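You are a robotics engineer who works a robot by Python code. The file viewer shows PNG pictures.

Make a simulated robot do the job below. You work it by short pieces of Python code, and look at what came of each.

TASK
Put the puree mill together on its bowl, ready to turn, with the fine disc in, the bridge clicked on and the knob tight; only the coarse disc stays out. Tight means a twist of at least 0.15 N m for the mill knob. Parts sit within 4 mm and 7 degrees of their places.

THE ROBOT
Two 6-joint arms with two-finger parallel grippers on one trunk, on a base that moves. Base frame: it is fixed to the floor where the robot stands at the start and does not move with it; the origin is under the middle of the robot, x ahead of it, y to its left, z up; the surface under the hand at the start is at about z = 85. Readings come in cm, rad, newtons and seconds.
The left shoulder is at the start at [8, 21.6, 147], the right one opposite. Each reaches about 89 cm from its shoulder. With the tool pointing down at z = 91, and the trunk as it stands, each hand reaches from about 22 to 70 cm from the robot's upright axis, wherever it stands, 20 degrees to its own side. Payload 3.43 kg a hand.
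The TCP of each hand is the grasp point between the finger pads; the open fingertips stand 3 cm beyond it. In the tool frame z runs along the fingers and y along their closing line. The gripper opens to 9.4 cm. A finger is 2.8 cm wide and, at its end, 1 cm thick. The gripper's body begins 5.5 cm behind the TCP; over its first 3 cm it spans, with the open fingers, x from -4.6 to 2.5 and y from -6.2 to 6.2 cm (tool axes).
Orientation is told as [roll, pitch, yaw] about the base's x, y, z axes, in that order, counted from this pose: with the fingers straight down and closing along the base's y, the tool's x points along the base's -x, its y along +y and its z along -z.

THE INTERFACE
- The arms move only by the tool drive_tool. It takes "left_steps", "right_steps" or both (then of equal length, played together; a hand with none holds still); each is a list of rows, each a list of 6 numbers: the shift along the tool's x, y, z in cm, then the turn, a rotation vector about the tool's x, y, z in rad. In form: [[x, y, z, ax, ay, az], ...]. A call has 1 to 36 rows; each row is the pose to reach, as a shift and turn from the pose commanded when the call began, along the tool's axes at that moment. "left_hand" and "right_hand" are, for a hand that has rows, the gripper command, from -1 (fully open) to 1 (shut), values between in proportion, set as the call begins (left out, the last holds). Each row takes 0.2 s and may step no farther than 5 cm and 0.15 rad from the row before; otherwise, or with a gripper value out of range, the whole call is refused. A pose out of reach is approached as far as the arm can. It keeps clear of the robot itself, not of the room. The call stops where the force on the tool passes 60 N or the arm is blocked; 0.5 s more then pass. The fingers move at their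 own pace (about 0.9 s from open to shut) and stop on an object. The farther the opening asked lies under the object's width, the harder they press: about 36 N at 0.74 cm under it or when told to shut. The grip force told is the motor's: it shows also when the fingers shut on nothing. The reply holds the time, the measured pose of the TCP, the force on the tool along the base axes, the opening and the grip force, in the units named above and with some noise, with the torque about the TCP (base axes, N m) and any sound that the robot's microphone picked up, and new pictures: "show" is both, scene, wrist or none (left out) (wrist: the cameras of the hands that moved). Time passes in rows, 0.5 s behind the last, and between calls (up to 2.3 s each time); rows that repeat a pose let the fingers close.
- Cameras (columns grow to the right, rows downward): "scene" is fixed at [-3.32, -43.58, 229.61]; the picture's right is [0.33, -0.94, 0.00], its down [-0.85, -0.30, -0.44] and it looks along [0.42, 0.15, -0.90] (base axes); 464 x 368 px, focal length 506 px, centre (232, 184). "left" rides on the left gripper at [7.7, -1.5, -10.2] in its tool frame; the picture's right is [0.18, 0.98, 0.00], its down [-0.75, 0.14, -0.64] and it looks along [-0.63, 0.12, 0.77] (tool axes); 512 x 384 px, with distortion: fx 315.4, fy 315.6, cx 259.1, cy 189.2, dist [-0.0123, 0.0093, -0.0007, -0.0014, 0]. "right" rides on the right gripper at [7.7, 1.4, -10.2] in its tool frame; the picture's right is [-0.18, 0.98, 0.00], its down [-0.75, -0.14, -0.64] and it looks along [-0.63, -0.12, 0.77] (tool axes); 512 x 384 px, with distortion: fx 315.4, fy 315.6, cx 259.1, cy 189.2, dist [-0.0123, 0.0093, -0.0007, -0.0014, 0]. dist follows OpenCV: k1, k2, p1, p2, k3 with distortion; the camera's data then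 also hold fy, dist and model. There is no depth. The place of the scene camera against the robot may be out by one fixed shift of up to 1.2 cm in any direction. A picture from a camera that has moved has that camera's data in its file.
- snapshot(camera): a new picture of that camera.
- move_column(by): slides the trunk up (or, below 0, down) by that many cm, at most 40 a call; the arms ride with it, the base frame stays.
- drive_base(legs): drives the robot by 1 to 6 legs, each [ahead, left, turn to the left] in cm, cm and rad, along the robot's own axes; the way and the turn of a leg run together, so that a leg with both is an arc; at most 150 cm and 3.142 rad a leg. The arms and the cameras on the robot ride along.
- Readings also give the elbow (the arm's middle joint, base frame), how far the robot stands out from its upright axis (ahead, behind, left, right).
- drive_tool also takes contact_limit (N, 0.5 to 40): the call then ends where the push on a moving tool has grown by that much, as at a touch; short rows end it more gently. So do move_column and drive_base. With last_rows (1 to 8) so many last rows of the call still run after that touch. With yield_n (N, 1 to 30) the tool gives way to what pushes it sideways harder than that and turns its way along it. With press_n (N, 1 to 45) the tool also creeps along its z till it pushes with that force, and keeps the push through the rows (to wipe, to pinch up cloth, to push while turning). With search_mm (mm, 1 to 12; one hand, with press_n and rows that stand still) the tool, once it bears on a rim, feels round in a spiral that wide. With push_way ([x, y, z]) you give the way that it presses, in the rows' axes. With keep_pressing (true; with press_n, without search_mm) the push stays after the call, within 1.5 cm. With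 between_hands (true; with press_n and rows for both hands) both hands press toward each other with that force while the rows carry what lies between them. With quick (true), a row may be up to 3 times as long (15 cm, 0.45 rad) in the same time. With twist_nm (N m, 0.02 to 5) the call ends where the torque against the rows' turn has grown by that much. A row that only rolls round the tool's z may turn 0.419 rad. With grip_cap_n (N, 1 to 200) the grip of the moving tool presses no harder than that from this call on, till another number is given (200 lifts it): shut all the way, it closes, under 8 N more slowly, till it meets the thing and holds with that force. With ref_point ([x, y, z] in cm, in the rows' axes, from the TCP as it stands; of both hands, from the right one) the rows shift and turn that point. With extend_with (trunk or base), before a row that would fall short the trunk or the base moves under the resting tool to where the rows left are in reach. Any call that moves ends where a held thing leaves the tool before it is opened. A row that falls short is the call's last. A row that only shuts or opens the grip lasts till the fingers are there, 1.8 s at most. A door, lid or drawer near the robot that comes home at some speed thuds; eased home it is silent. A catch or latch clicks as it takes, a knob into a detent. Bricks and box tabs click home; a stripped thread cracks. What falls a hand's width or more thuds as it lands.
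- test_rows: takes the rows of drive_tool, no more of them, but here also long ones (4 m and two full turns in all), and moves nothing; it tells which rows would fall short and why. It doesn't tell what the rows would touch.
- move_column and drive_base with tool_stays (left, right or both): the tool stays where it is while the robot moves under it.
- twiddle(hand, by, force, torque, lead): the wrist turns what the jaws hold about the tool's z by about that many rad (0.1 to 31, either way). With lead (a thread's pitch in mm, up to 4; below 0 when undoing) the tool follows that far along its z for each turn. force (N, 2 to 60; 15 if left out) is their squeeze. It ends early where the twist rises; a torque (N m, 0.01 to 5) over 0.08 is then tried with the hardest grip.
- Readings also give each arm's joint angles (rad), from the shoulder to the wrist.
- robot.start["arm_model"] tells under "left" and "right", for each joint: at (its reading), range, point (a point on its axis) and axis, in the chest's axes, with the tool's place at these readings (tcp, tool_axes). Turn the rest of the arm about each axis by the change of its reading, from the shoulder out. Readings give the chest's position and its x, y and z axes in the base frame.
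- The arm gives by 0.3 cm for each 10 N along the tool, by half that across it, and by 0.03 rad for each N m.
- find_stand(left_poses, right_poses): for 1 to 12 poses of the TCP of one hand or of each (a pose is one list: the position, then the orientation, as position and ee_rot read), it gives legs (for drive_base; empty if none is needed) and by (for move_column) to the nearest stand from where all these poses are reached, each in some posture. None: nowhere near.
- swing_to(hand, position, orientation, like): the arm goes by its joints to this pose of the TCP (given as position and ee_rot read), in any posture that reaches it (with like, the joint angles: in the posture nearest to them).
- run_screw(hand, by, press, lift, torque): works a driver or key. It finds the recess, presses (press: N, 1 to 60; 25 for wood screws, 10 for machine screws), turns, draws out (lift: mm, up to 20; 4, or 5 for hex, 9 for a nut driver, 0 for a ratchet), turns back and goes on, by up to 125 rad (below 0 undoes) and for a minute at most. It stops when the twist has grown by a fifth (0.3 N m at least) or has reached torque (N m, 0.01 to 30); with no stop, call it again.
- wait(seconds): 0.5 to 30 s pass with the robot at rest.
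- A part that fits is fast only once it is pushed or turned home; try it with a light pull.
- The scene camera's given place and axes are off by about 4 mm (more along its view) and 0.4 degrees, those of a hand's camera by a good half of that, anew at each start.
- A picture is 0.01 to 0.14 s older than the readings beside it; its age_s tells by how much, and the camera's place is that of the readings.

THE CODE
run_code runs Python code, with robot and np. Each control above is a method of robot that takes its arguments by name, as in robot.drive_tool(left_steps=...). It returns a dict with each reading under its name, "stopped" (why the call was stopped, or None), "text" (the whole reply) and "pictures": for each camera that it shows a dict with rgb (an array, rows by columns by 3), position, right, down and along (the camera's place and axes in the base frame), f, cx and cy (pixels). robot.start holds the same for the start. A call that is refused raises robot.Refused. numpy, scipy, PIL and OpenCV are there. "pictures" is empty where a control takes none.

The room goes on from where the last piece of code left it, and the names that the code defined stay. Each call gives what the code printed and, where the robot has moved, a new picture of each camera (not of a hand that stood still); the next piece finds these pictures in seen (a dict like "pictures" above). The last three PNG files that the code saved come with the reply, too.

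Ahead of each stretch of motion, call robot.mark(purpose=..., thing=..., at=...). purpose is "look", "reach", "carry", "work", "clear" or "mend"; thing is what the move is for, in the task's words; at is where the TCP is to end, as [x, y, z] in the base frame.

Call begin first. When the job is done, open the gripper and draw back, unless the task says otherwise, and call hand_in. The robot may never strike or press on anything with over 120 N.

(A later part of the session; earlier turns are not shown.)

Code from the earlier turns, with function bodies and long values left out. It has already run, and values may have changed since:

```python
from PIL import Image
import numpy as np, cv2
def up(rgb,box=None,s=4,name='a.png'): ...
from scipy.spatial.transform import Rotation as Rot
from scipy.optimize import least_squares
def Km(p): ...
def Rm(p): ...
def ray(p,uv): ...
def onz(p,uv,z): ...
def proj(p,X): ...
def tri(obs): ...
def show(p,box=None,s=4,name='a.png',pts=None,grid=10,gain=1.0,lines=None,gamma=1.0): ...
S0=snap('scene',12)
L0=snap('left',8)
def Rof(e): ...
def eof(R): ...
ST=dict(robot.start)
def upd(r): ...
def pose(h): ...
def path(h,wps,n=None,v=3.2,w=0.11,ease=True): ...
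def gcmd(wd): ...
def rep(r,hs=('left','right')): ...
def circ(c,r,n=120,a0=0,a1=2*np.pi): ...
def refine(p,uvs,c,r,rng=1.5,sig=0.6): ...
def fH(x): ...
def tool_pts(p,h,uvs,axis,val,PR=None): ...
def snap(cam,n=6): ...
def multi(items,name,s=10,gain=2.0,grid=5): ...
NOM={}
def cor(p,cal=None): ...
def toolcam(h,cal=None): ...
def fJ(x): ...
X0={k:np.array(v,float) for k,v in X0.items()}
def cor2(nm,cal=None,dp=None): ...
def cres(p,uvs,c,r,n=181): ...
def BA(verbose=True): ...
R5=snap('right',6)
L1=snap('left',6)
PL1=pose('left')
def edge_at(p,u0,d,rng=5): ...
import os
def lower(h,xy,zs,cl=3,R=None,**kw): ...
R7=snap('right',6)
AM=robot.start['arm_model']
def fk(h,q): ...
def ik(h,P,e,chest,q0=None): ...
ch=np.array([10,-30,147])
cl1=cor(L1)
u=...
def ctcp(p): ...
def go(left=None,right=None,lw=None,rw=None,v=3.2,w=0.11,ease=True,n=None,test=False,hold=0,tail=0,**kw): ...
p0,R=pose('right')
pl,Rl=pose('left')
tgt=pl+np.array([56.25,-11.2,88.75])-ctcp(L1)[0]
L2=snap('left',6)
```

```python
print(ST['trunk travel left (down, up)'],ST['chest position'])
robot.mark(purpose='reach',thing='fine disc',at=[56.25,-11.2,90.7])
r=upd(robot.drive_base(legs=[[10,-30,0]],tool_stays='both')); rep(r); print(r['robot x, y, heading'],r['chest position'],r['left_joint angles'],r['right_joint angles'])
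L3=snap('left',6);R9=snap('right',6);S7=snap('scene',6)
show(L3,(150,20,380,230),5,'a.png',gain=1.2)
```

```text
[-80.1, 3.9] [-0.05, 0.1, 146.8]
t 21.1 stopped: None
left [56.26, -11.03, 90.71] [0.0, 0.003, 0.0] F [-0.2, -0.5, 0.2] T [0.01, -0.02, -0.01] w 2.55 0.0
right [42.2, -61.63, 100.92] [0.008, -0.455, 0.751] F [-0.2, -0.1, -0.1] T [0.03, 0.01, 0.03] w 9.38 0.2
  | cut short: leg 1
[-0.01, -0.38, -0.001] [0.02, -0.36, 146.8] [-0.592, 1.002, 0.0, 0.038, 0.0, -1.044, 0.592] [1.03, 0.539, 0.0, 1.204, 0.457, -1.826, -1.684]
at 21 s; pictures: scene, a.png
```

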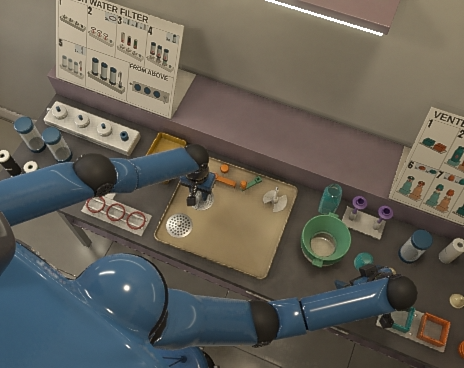

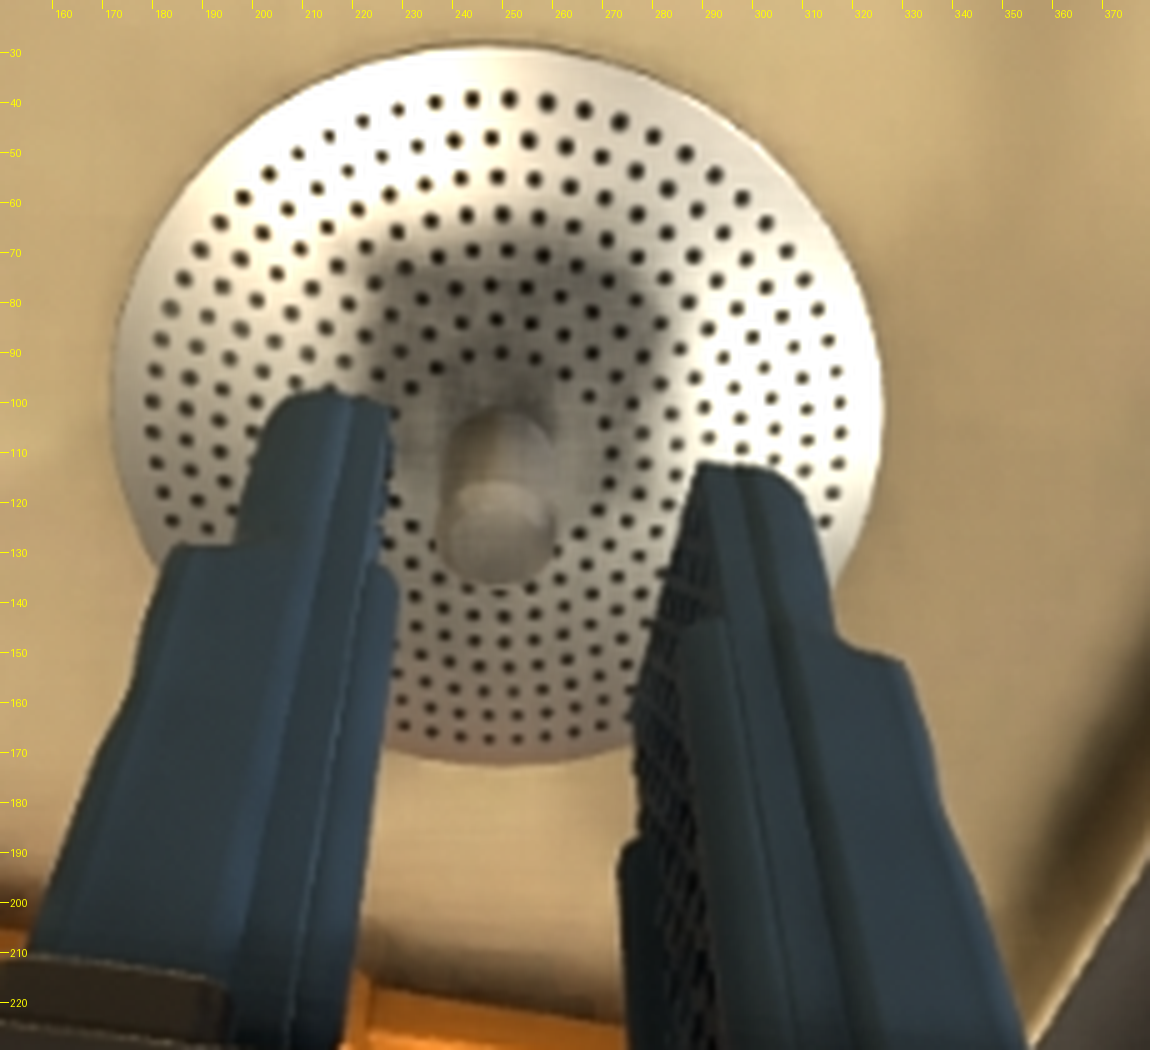

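```python
print(r['text'])
for dz in (0,0.5,-1,-3):
    print(dz,robot.test_rows(left_steps=[[0,0,dz,0,0,0]])['text'])
```

```text
clock: 21.1
left_position: [56.26, -11.03, 90.71]
left_ee_rot: [0.0, 0.003, 0.0]
left_contact_force: [-0.2, -0.5, 0.2]
left_wrist_torque: [0.01, -0.02, -0.01]
left_gripper_width: 2.55
left_gripper_force: 0.0
left_joint angles: [-0.592, 1.002, 0.0, 0.038, 0.0, -1.044, 0.592]
left_elbow: [34.95, 3.22, 130.52]
right_position: [42.2, -61.63, 100.92]
right_ee_rot: [0.008, -0.455, 0.751]
right_contact_force: [-0.2, -0.1, -0.1]
right_wrist_torque: [0.03, 0.01, 0.03]
right_gripper_width: 9.38
right_gripper_force: 0.2
right_joint angles: [1.03, 0.539, 0.0, 1.204, 0.457, -1.826, -1.684]
right_elbow: [19.57, -40.57, 117.82]
trunk travel left (down, up): [-80.0, 4.0]
robot x, y, heading: [-0.01, -0.38, -0.001]
stands out: [61.8, 33.3, 31.3, 73.7]
chest position: [0.02, -0.36, 146.8]
chest axes: [[1.0, -0.0001, -0.0001], [0.0001, 1.0, -0.0003], [0.0001, 0.0003, 1.0]]
cut short: leg 1
0 every row is in reach
0.5 every row is in reach
-1 left hand would fall short: row 1 (row 1: joint 3 at its end (1 is at the shoulder); short by 0.8 cm and 0.0 rad; another posture of the arm reaches the last pose; with extend_with the robot looks for a place from which the rows are in reach)
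-3 left hand would fall short: row 1 (row 1: joint 3 at its end (1 is at the shoulder); short by 2.8 cm and 0.0 rad; another posture of the arm reaches the last pose; with extend_with the robot looks for a place from which the rows are in reach)
at 21 s; pictures: scene
```

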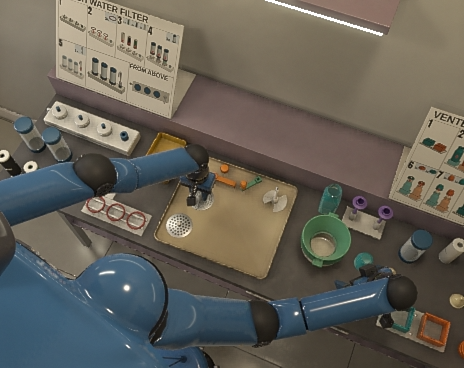

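```python
ch=np.array(ST['chest position']); q0=np.array(ST['left_joint angles'])
for z in (93,94):
    q1,*rest=ik('left',[56.25,-11.15,z],[0,0,0],ch,q0=[-.59,.75,0,.6,0,-1.35,.59]); print(q1,rest)
    print(np.array([fk('left',q0+(q1-q0)*t)[0]+ch for t in np.linspace(0,1,7)]))
```

```text
[-0.591  0.758  0.     0.626  0.    -1.384  0.591] [0.0, 0.59, array([ 30.905,   5.845, 123.04 ])]
[[ 56.093 -11.13   90.663]
 [ 56.414 -11.332  90.843]
 [ 56.619 -11.456  91.112]
 [ 56.707 -11.5    91.465]
 [ 56.675 -11.464  91.9  ]
 [ 56.523 -11.347  92.413]
 [ 56.25  -11.15   93.   ]]
[-0.591  0.74   0.     0.692  0.    -1.432  0.591] [0.0, 0.57, array([ 30.552,   6.082, 122.555])]
[[ 56.093 -11.13   90.663]
 [ 56.489 -11.382  90.964]
 [ 56.74  -11.536  91.375]
 [ 56.843 -11.591  91.889]
 [ 56.797 -11.546  92.502]
 [ 56.6   -11.399  93.207]
 [ 56.25  -11.15   94.   ]]
at 21 s; pictures: none, as the robot has not moved
```

```python
robot.mark(purpose='mend',thing='fine disc',at=[56.25,-11.15,93])
r=upd(robot.swing_to(hand='left',position=[56.25,-11.15,93],orientation=[0,0,0],like=[-0.591,0.758,0,0.626,0,-1.384,0.591])); rep(r,('left',)); print(r['left_joint angles'])
if r['left_joint angles'][3]>0.4:
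    robot.mark(purpose='reach',thing='fine disc',at=[56.25,-11.15,93])
    r=upd(robot.drive_base(legs=[[10,-29.6,0]],tool_stays='both')); rep(r); print(r['robot x, y, heading'],r['chest position'],r['left_joint angles'],r['right_joint angles'])
L3=snap('left',6);R9=snap('right',6);S7=snap('scene',6)
show(L3,None,2.3,'a.png',gain=1.1,grid=20)
show(R9,None,2.3,'b.png',gain=1.1,grid=20)
```

```text
t 22.7 stopped: None
left [56.35, -11.16, 93.11] [0.0, 0.003, 0.0] F [0.2, 0.6, 0.2] T [-0.02, 0.01, 0.01] w 2.55 0.0
[-0.592, 0.761, 0.0, 0.618, 0.0, -1.381, 0.592]
t 28.6 stopped: None
left [56.51, -11.37, 93.09] [0.0, 0.003, -0.001] F [0.4, -0.1, 0.3] T [0.01, 0.03, 0.0] w 2.55 0.1
right [42.43, -61.98, 101.16] [0.009, -0.454, 0.75] F [0.6, -0.5, 0.1] T [0.01, 0.0, 0.01] w 9.38 0.1
  | cut short: leg 1
[8.72, -25.58, -0.005] [8.54, -25.49, 146.83] [-0.188, 0.138, 0.0, 1.611, -0.002, -1.751, 0.187] [0.831, -0.157, 0.0, 2.129, 0.49, -1.941, -1.398]
at 29 s; pictures: scene, right, left, a.png, b.png
```

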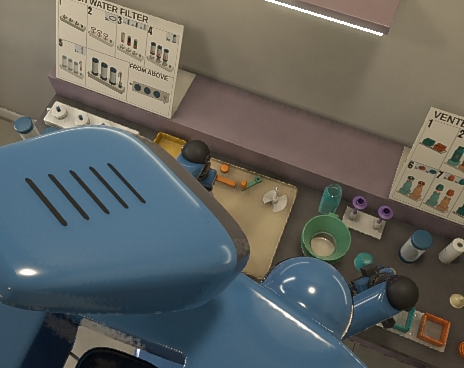

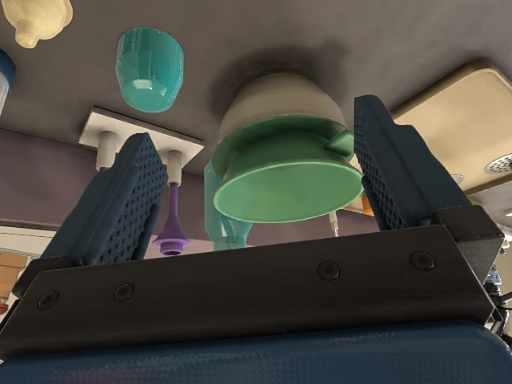

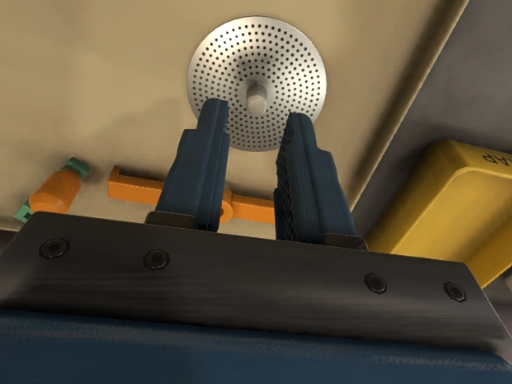

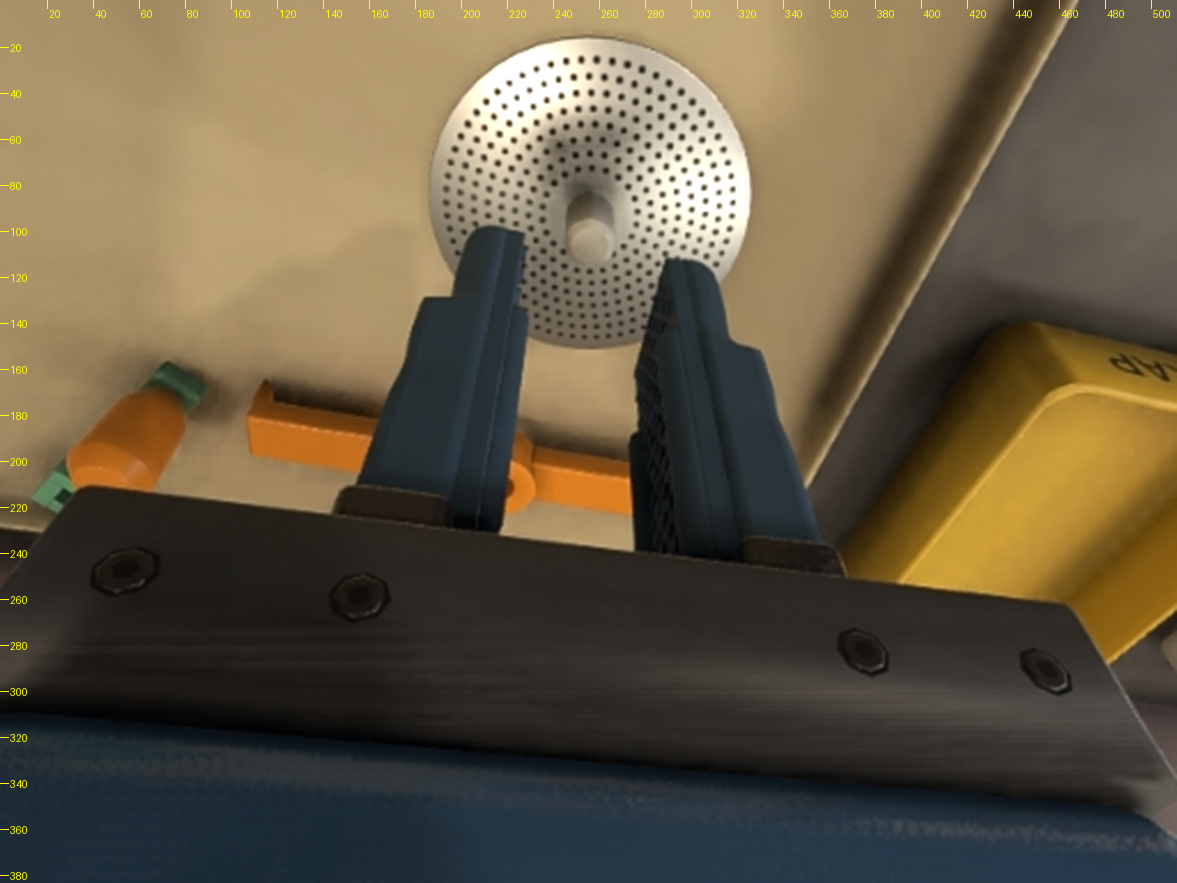

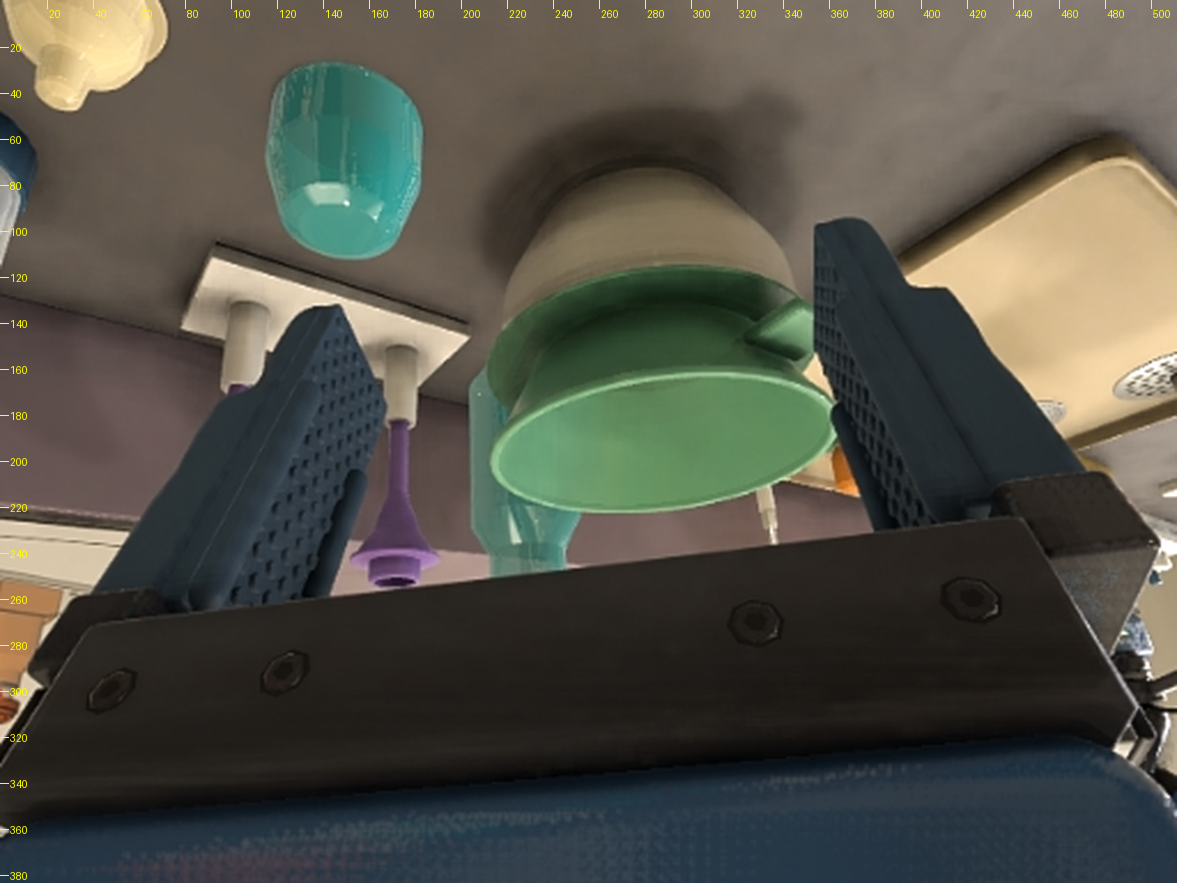

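```python
ch=np.array(ST['chest position'])
for P,e in (([52.6,-50.9,93.3],[0,0,0]),([52.6,-50.9,108],[0,0,0]),([56.3,-11.2,101],[0,0,0]),([64.3,-12.8,88.5],[0,0,-1.57]),([68,-15,88.5],[0,0,0]),([68,-26,88.4],[0,0,-.65]),([62.8,-33.5,95],[0,0,0]),([62.8,-33.5,106],[0,0,0]),([64.3,-12.8,103],[0,0,-1.57]),([68,-15,105],[0,0,0])):
    print(P,ik('left',P,e,ch)[:3])
def fitcirc(p,c0,r0,angs,z=None,r=None,rng=2.5,it=2):
    c=cor(p); x=np.r_[c0,r0].astype(float)
    for i in range(it):
        t=np.radians(angs); u=proj(c,np.c_[x[0]+x[3]*np.cos(t),x[1]+x[3]*np.sin(t),np.full(len(t),x[2])])
        u=refine(c,u,x[:3],x[3],rng=rng if i==0 else 1.2)
        def un(y): return np.array([y[0],y[1],z if z is not None else y[2],r if r is not None else y[2]])
        s=least_squares(lambda y:cres(c,u,un(y)[:3],un(y)[3]),[x[0],x[1],x[3] if z is not None else x[2]],loss='soft_l1',f_scale=.5); x=un(s.x)
    return x,np.round(s.fun,1)
A_=list(range(70,291,12))+[0,10,-10]
for p in (L1,L2,L3):
    x,e=fitcirc(p,[56.25,-11.15,85.35],3.98,A_,z=85.35,rng=4); print(x,np.abs(e).max(),x[:3]-ctcp(p)[0],ctcp(p)[0])
```

```text
[52.6, -50.9, 93.3] (array([-0.916,  0.841,  0.   ,  0.473,  0.   , -1.314,  0.916]), 0.0, 0.44)
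[52.6, -50.9, 108] (array([-0.916,  0.763,  0.   ,  1.09 ,  0.   , -1.853,  0.916]), 0.0, 0.15)
[56.3, -11.2, 101] (array([-0.181,  0.176,  0.   ,  1.819, -0.   , -1.995,  0.181]), 0.0, 0.01)
[64.3, -12.8, 88.5] (array([-0.184,  0.388,  0.   ,  1.118, -0.   , -1.507, -1.386]), 0.0, 0.5)
[68, -15, 88.5] (array([-0.212,  0.544,  0.   ,  0.866, -0.   , -1.409,  0.212]), 0.0, 0.6)
[68, -26, 88.4] (array([-0.405,  0.737,  0.   ,  0.511, -0.   , -1.247, -0.245]), 0.0, 0.48)
[62.8, -33.5, 95] (array([-0.569,  0.586,  0.   ,  1.   ,  0.   , -1.586,  0.569]), 0.0, 0.42)
[62.8, -33.5, 106] (array([-0.569,  0.61 ,  0.   ,  1.305,  0.   , -1.915,  0.569]), 0.0, 0.09)
[64.3, -12.8, 103] (array([-0.184,  0.408,  0.   ,  1.546, -0.   , -1.954, -1.386]), 0.0, 0.05)
[68, -15, 105] (array([-0.212,  0.536,  0.   ,  1.401, -0.   , -1.937,  0.212]), 0.0, 0.07)
[ 56.224 -11.219  85.35    3.98 ] 0.9 [ 0.101 -0.034 -9.671] [ 56.122 -11.185  95.021]
[ 56.372 -11.224  85.35    3.969] 0.8 [ 0.062 -0.176 -5.305] [ 56.309 -11.048  90.655]
[ 56.383 -11.249  85.35    3.971] 0.9 [ 0.009  0.106 -7.572] [ 56.375 -11.355  92.922]
at 29 s; pictures: none, as the robot has not moved
```

```python
_go=go
def go(left=None,right=None,**kw):
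    if not kw.get('test'):
        k={a:b for a,b in kw.items() if a in('v','w','ease','n')}
        import io,contextlib
        with contextlib.redirect_stdout(io.StringIO()): t=_go(left,right,test=True,**k)
        if 'every row is in reach' not in t['text']: raise RuntimeError(t['text'])
    return _go(left,right,**kw)
def grip(h,wd=0,n=1,**kw):
    r=upd(robot.drive_tool(**{h+'_steps':[[0.]*6]*n,h+'_hand':gcmd(wd)},**kw)); rep(r,(h,)); return r
pl,Rl=pose('left'); tgt=pl+[0.0,0.1,-4.2]
robot.mark(purpose='reach',thing='fine disc',at=tgt.tolist())
r=go(left=[(tgt,Rl)],v=1.2)
r=grip('left')
L4=snap('left',6);PL4=pose('left')
show(L4,(140,20,380,230),5,'a.png',gain=1.2)
x,e=fitcirc(L4,[56.38,-11.25,85.35],3.97,A_,z=85.35,rng=4); print(x,np.abs(e).max(),x[:3]-ctcp(L4)[0],ctcp(L4)[0])
```

```text
t 30.1 stopped: None
left [56.41, -11.36, 88.82] [0.0, 0.003, -0.001] F [-0.9, 0.5, -0.3] T [0.06, -0.02, -0.04] w 2.55 0.1
  | left joints allow a turn about the tool's z of: [3.142, -2.793]
t 30.8 stopped: None
left [56.42, -11.36, 88.78] [0.0, 0.003, -0.001] F [-0.4, 0.7, -0.5] T [0.03, 0.0, -0.03] w 1.07 36.1
  | left joints allow a turn about the tool's z of: [3.142, -2.793]
[ 56.458 -11.199  85.35    3.963] 1.0 [-0.056  0.002 -3.364] [ 56.514 -11.202  88.714]
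at 31 s; pictures: scene, left, a.png
```

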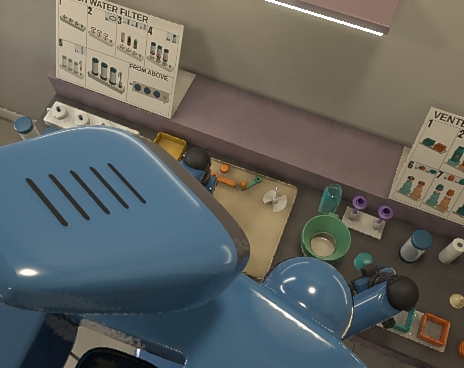

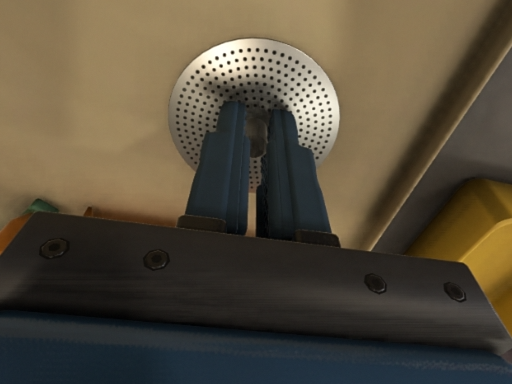

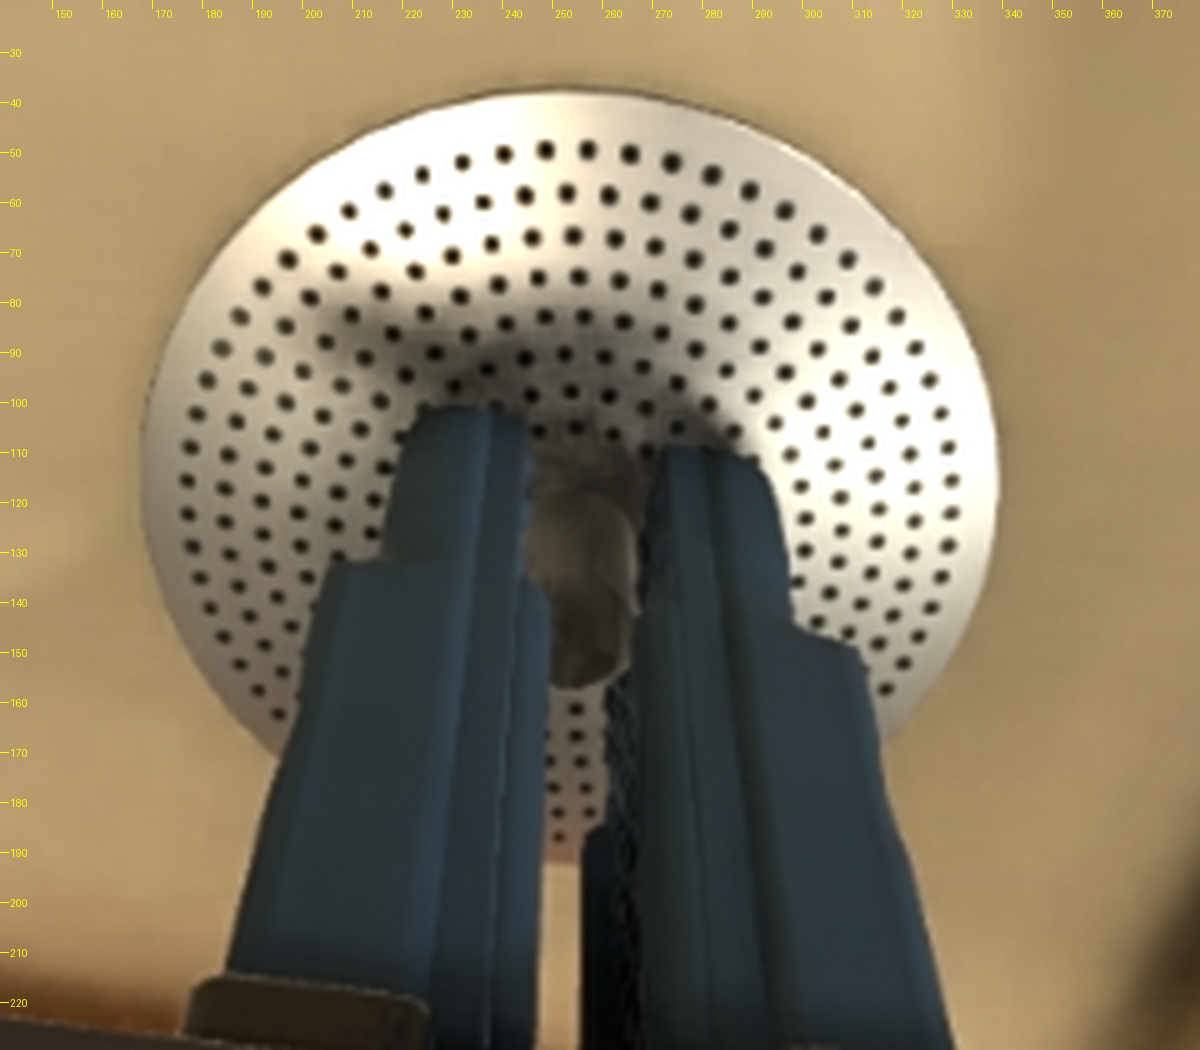

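```python
robot.mark(purpose='carry',thing='fine disc',at=[52.65,-50.9,100])
r=go(left=[([56.2,-13,94],[0,0,0]),([54.2,-32,101],[0,0,0]),([52.65,-50.9,100.3],[0,0,0])],v=3.6)
L5=snap('left',6);PL5=pose('left');R10=snap('right',6)
MC=np.array([52.6,-50.9]); zrim=95.85
cs=[circ([*MC,zrim],6.8),circ([*MC,zrim-5.0],4.01),circ([*MC,zrim-6.1],4.01)]
show(L5,None,2.5,'a.png',grid=20,lines=[proj(cor(L5),c) for c in cs])
show(R10,(180,90,400,260),5,'b.png',lines=[proj(cor(R10),c) for c in cs[:1]])
```

```text
t 34.3 stopped: None
left [52.45, -50.87, 100.2] [0.0, 0.003, -0.001] F [-0.5, -0.4, -0.4] T [0.03, 0.0, -0.03] w 1.07 36.1
  | left joints allow a turn about the tool's z of: [3.84, -2.094]
at 34 s; pictures: scene, left, a.png, b.png
```

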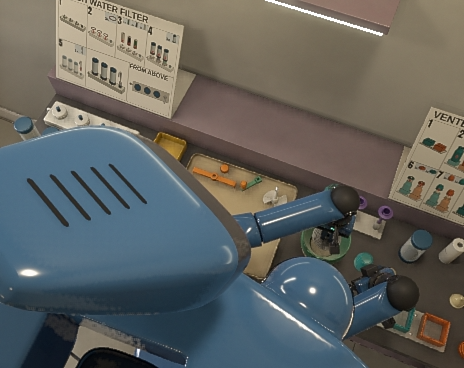

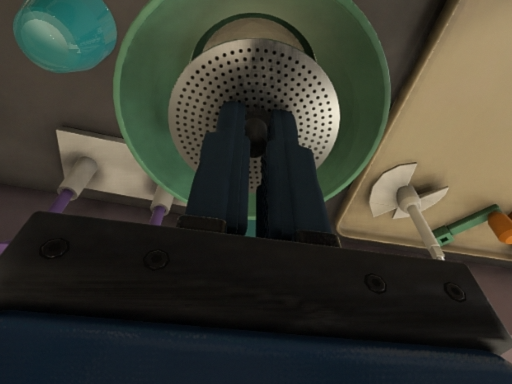

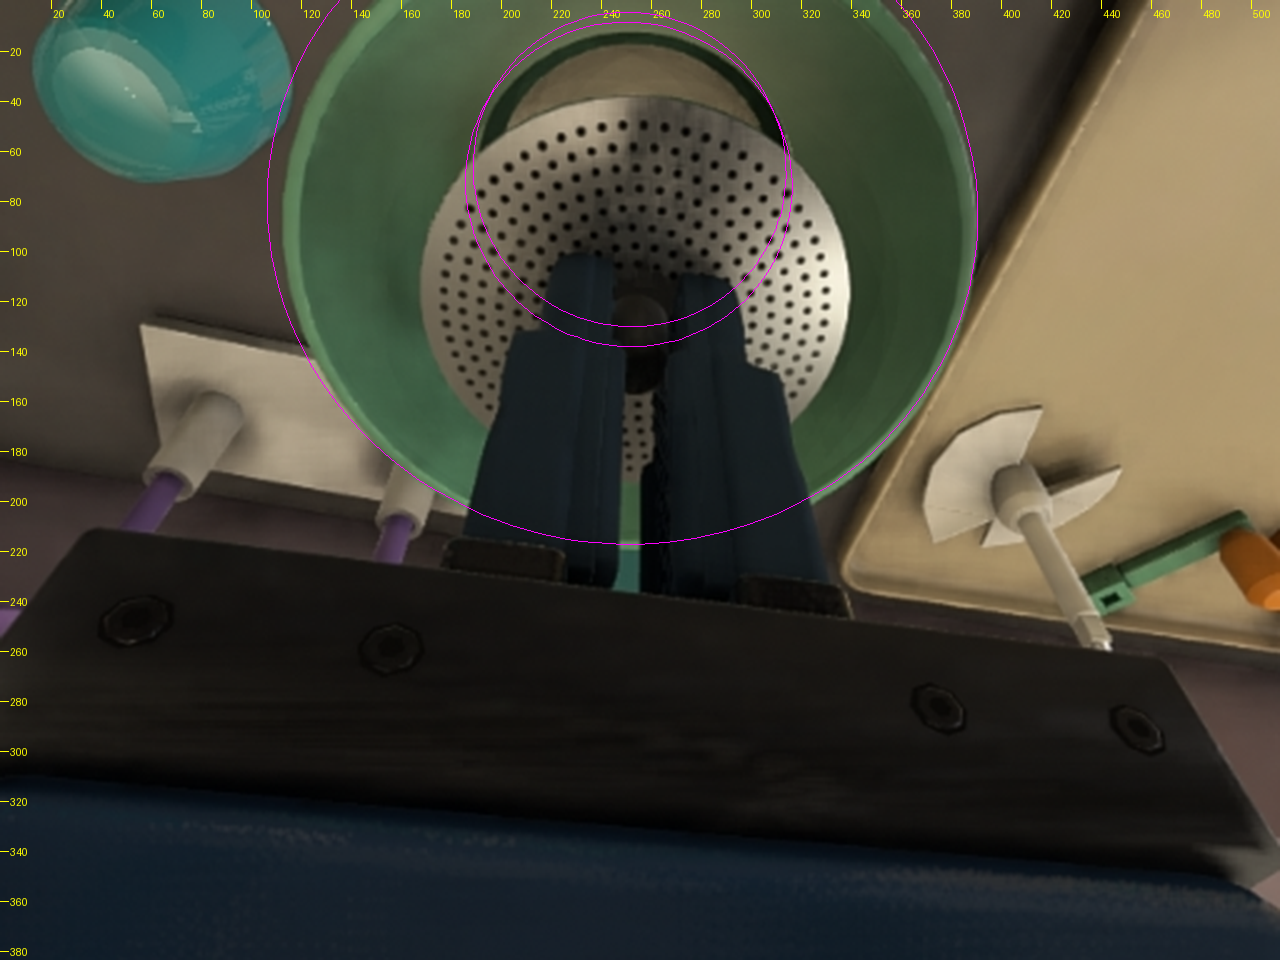

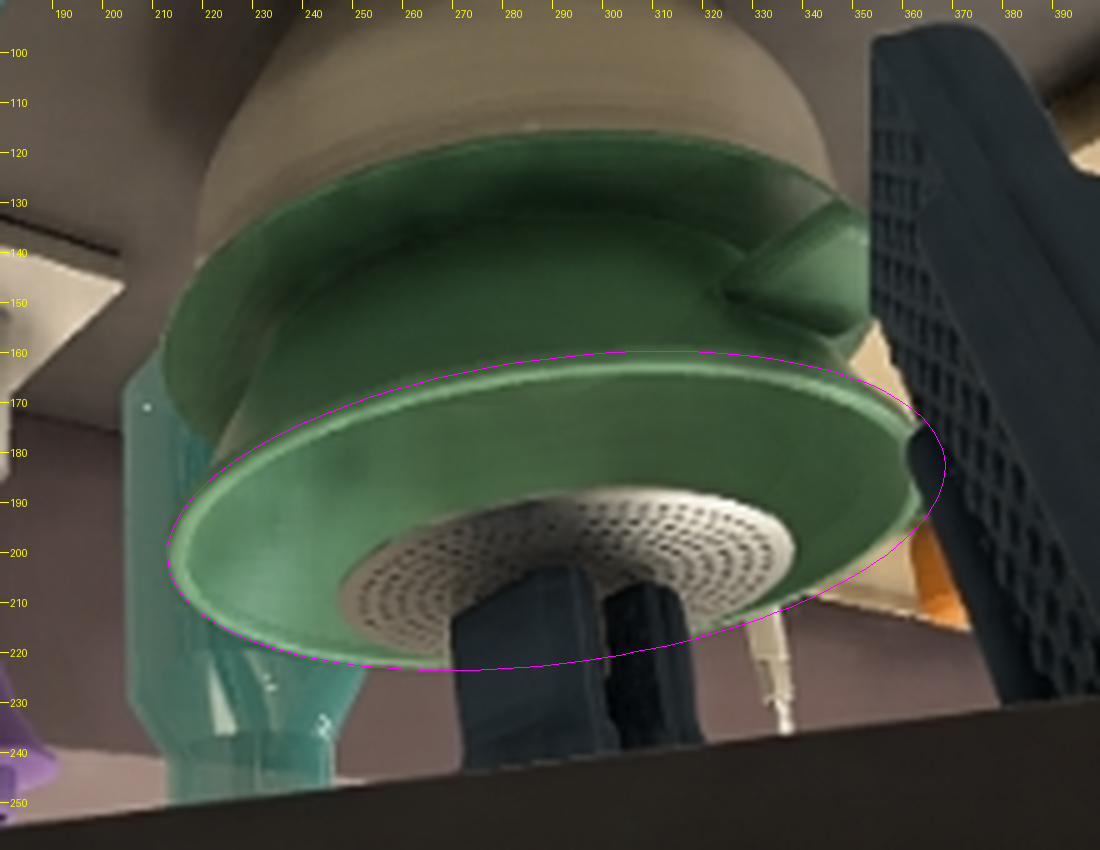

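```python
def fitpts(p,u,x0,z=None,r=None,rng=1.2):
    c=cor(p); x=np.array(x0,float)
    def un(y): return np.array([y[0],y[1],z if z is not None else y[2],r if r is not None else y[2]])
    def fit(u): 
        return least_squares(lambda y:cres(c,u,un(y)[:3],un(y)[3]),[x[0],x[1],x[3] if z is not None else x[2]],loss='soft_l1',f_scale=.5)
    x=un(fit(u).x)
    if rng: u=refine(c,u,x[:3],x[3],rng=rng)
    s=fit(u); return un(s.x),np.round(s.fun,1)
uo=[(147,2),(128,28),(116,58),(112.5,88),(117,122),(132,155),(160,187),(183,201),(251,218.5),(328,196),(355,174),(380,135),(390,95),(384,52),(368,20),(353,2)]
xr,e=fitpts(L5,uo,[52.8,-50.8,95.6,6.8],r=6.8);print('rim',xr,e)
ut=[(191.5,55),(203,33),(225,17.5),(252,12.5),(280,18),(302,35),(313.5,56)]
print('throat',fitpts(L5,ut,[52.8,-50.8,90.6,4],z=xr[2]-5.0))
uh=[(200,50),(213,31),(232,20),(252,17),(275,21),(295,35),(306,52)]
print('hole',fitpts(L5,uh,[52.8,-50.8,89.6,3.6],z=xr[2]-6.15))
ct=ctcp(L5)[0]
xd,e=fitcirc(L5,ct+[-.05,0,-3.36],3.965,A_,r=3.965,rng=2);print('disc',xd,np.abs(e).max(),xd[:3]-ct,ct)
ur=[(213.3,200),(222,183),(245,171),(275,163.7),(310,160.7),(340,164.5),(358,172.5),(362,194),(345,207),(262,223.3),(240,221),(220,213)]
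print('R rim',fitpts(R10,ur,[52.7,-50.8,95.8,6.8],r=6.8))
ud=[(247.3,209),(254,199.5),(270,192),(290,187.7),(310,186.7),(328,190),(338.7,199),(333,209),(252,217.5)]
print('R disc',fitpts(R10,ud,[52.5,-50.9,96.8,3.965],r=3.965))
```

```text
rim [ 52.912 -50.71   95.674   6.8  ] [-0.6 -0.2 -0.3  0.1  0.2  0.4  0.1  0.8  0.4 -3.4 -3.4 -0.8  0.2 -0.1  0.4  0.7]
throat (array([ 52.771, -50.752,  90.674,   3.992]), array([-0.2,  0.5, -0. , -0.4,  0. ,  0.4, -0.2]))
hole (array([ 52.945, -50.749,  89.524,   3.688]), array([-0.1,  0.3, -0.1, -0.2,  0.3, -0.1, -0. ]))
disc [ 52.437 -50.708  96.909   3.965] 1.2 [-0.067  0.001 -3.32 ] [ 52.504 -50.709 100.229]
R rim (array([ 53.201, -50.556,  95.573,   6.8  ]), array([-0.3,  2.2,  0.6, -0.3, -0.6, -0.3,  0.1,  0.6, -0.4, -0. ,  0. , -0.1]))
R disc (array([ 52.413, -50.916,  96.74 ,   3.965]), array([ 0.3, -0.2, -0.1, -0.2,  0.2, -0. ,  0.1, -0.2, -0.1]))
at 34 s; pictures: none, as the robot has not moved
```

```python
pl,Rl=pose('left'); xy=pl[:2]+[0.41,-0.02]
robot.mark(purpose='carry',thing='fine disc',at=[xy[0],xy[1],93.0])
r=go(left=[([xy[0],xy[1],98],Rl),([xy[0],xy[1],94.6],Rl)],v=1.6)
L6=snap('left',6);PL6=pose('left');ct=ctcp(L6)[0]
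xd,e=fitcirc(L6,ct+[-.067,0,-3.32],3.965,A_,r=3.965,rng=2);print('disc',xd,np.abs(e).max(),xd[:3]-ct,ct)
xr,e=fitcirc(L6,[52.9,-50.72,95.67],6.8,list(range(50,130,10))+list(range(-130,-50,10)),r=6.8,rng=3);print('rim',xr,e)
show(L6,(40,0,470,260),3,'a.png',grid=20,gain=1.4,lines=[proj(cor(L6),circ(xr[:3],6.8))])
```

```text
t 35.8 stopped: None
left [52.85, -50.94, 94.66] [0.0, 0.003, -0.001] F [0.2, 0.1, -0.1] T [0.01, 0.03, -0.02] w 1.07 35.9
  | left joints allow a turn about the tool's z of: [3.84, -2.094]
disc [ 52.845 -50.866  91.349   3.965] 1.2 [-0.06  -0.01  -3.326] [ 52.905 -50.856  94.675]
rim [ 52.857 -50.816  95.667   6.8  ] [ 1.8 -0.2 -0.7 -0.2 -0.3 -0.2  0.4  0.6 -0.5 -0.1  0.1  0.6  0.1  0.   0.3 -0.6]
at 36 s; pictures: scene, left, a.png
```

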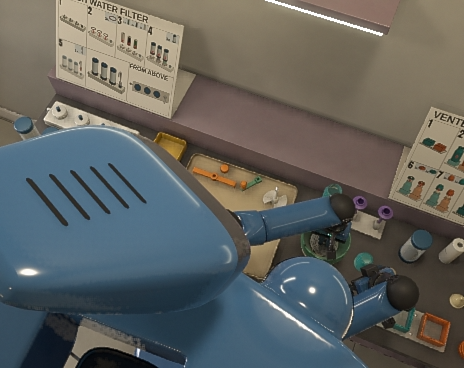

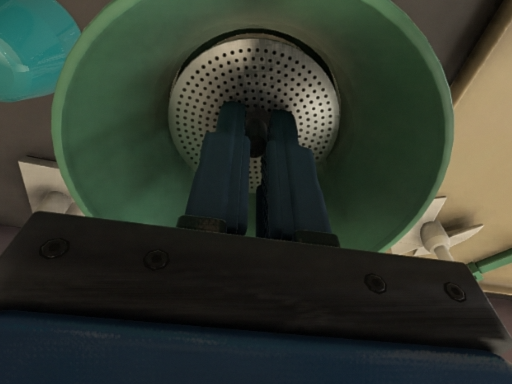

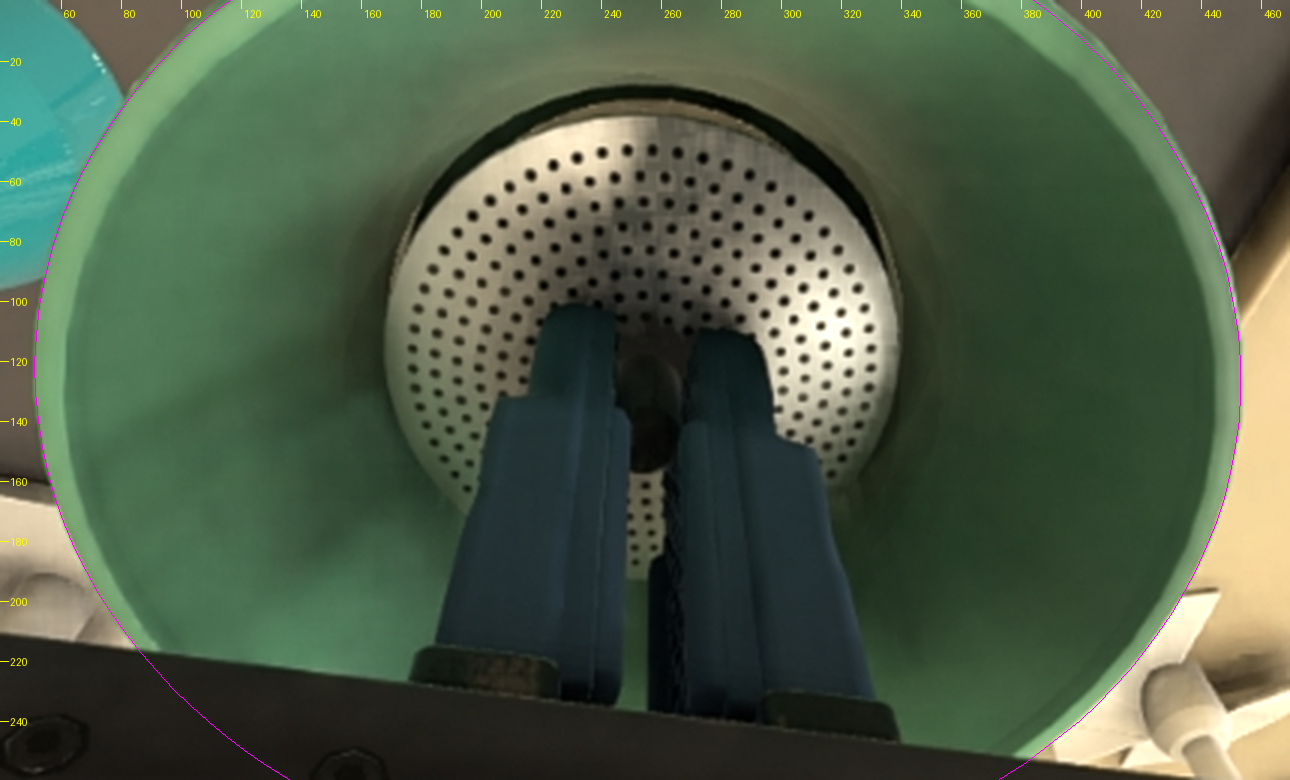

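```python
ut=[(172,85),(186,61),(215,38),(254,28),(295,38),(322,58),(337,85)]
print('throat',fitpts(L6,ut,[52.8,-50.8,90.6,4],z=90.67,rng=1.0))
pl,Rl=pose('left')
r=lower('left',pl[:2]+[0.0,0.05],[94.2,93.8,93.5,93.3,93.15,93.0,92.85,92.7,92.55],cl=4)
L7=snap('left',6);PL7=pose('left');ct=ctcp(L7)[0]
xd,e=fitcirc(L7,ct+[-.067,0,-3.32],3.965,A_,r=3.965,rng=2);print('disc',xd,np.abs(e).max(),xd[:3]-ct,ct)
show(L7,(100,0,410,240),4,'a.png',grid=20,gain=1.4)
```

```text
throat (array([ 52.789, -50.827,  90.67 ,   4.109]), array([ 0.3, -0.3, -0.2,  0.3,  0.2, -0.2, -0. ]))
t 37.7 stopped: stopped in row 7 (left hand): the force on the tool changed by as much as was asked; the commanded pose now lies on the row's line, as far along as the tool got
left [52.89, -51.04, 93.21] [0.0, 0.003, -0.001] F [0.3, -0.1, 1.2] T [0.0, -0.03, -0.02] w 1.07 36.1
  | left joints allow a turn about the tool's z of: [3.84, -2.094]
  | stopped in row 7 (left hand): the force on the tool changed by as much as was asked; the commanded pose now lies on the row's line, as far along as the tool got
disc [ 52.93  -50.853  89.79    3.965] 1.5 [ 0.006  0.002 -3.326] [ 52.924 -50.855  93.116]
at 38 s; pictures: scene, left, a.png
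```

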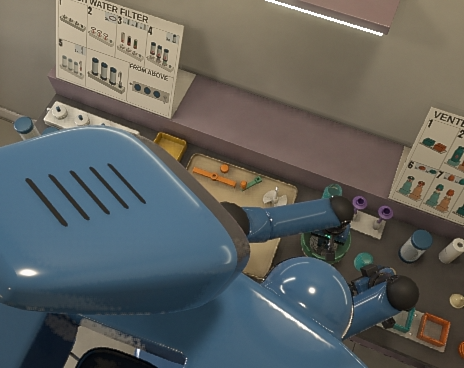

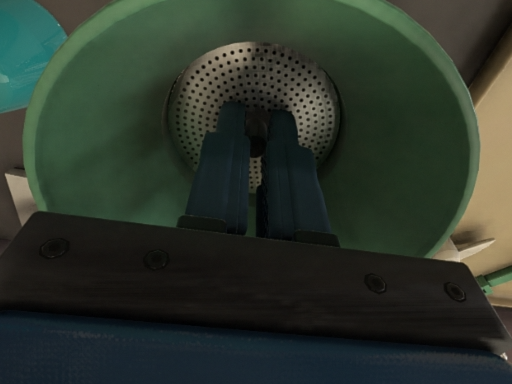

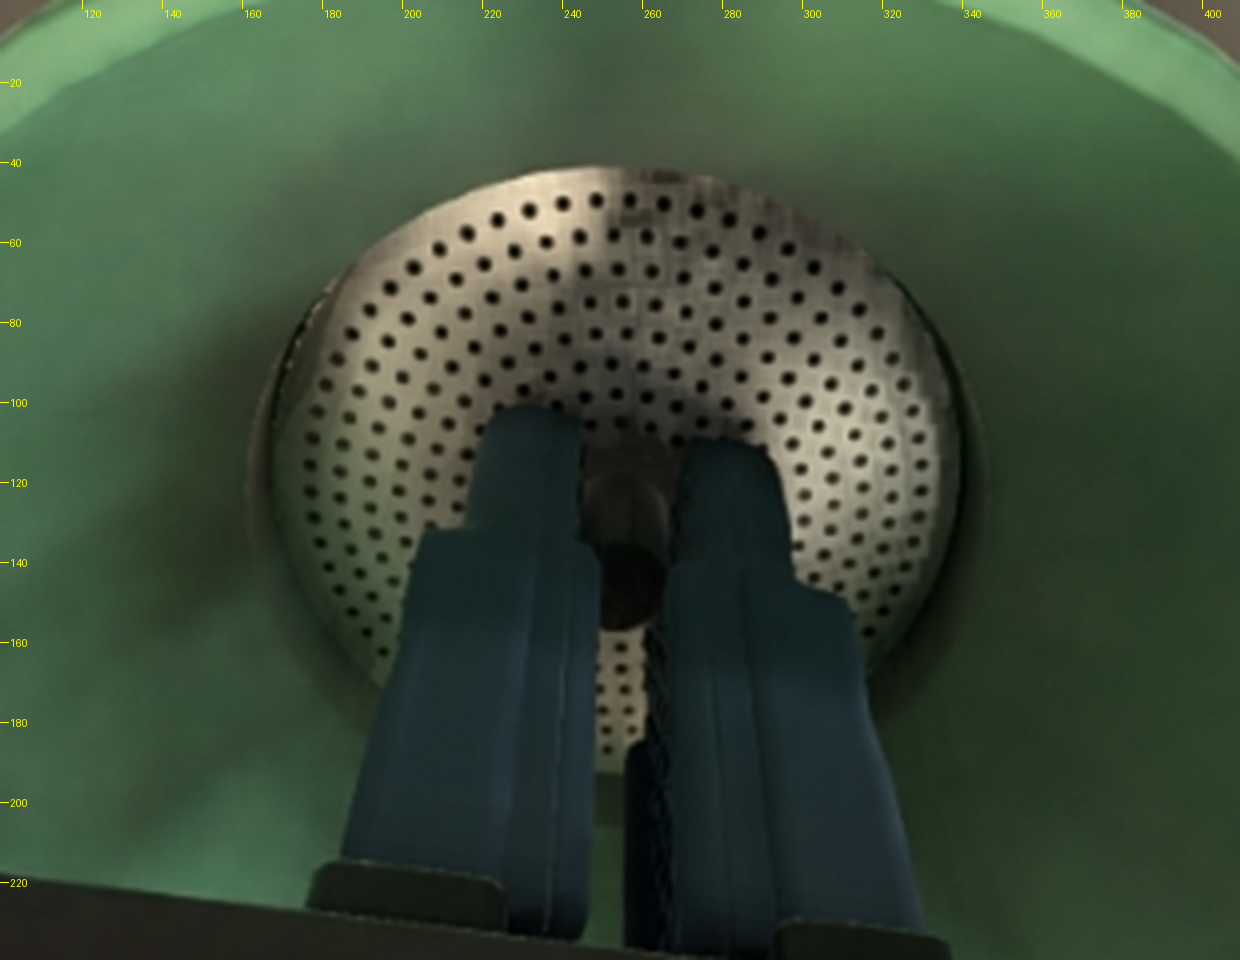

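```python
os.path.exists('/tmp/t.png') and os.remove('/tmp/t.png')
def multi(items,name,s=10,gain=1.2,grid=5):
    ims=[]
    for it in items:
        p,box=it[:2]; kw=it[2] if len(it)>2 else {}
        show(p,box,s,'/tmp/t.bmp',gain=gain,grid=grid,**kw); ims.append(Image.open('/tmp/t.bmp').copy())
    W=sum(i.width for i in ims); Hh=max(i.height for i in ims); o=Image.new('RGB',(W,Hh)); x=0
    for i in ims: o.paste(i,(x,0)); x+=i.width
    o.save(name)
show(L5,(360,150,512,270),9,'a.png',gain=1.2,grid=5)
multi([(R5,(445,170,490,220)),(R7,(462,200,507,250))],'b.png',s=15,gain=1.0)
multi([(R9,(320,200,350,245)),(S0,(260,180,292,215))],'c.png',s=20,gain=1.0)
```

```text
at 38 s; pictures: a.png, b.png, c.png
```

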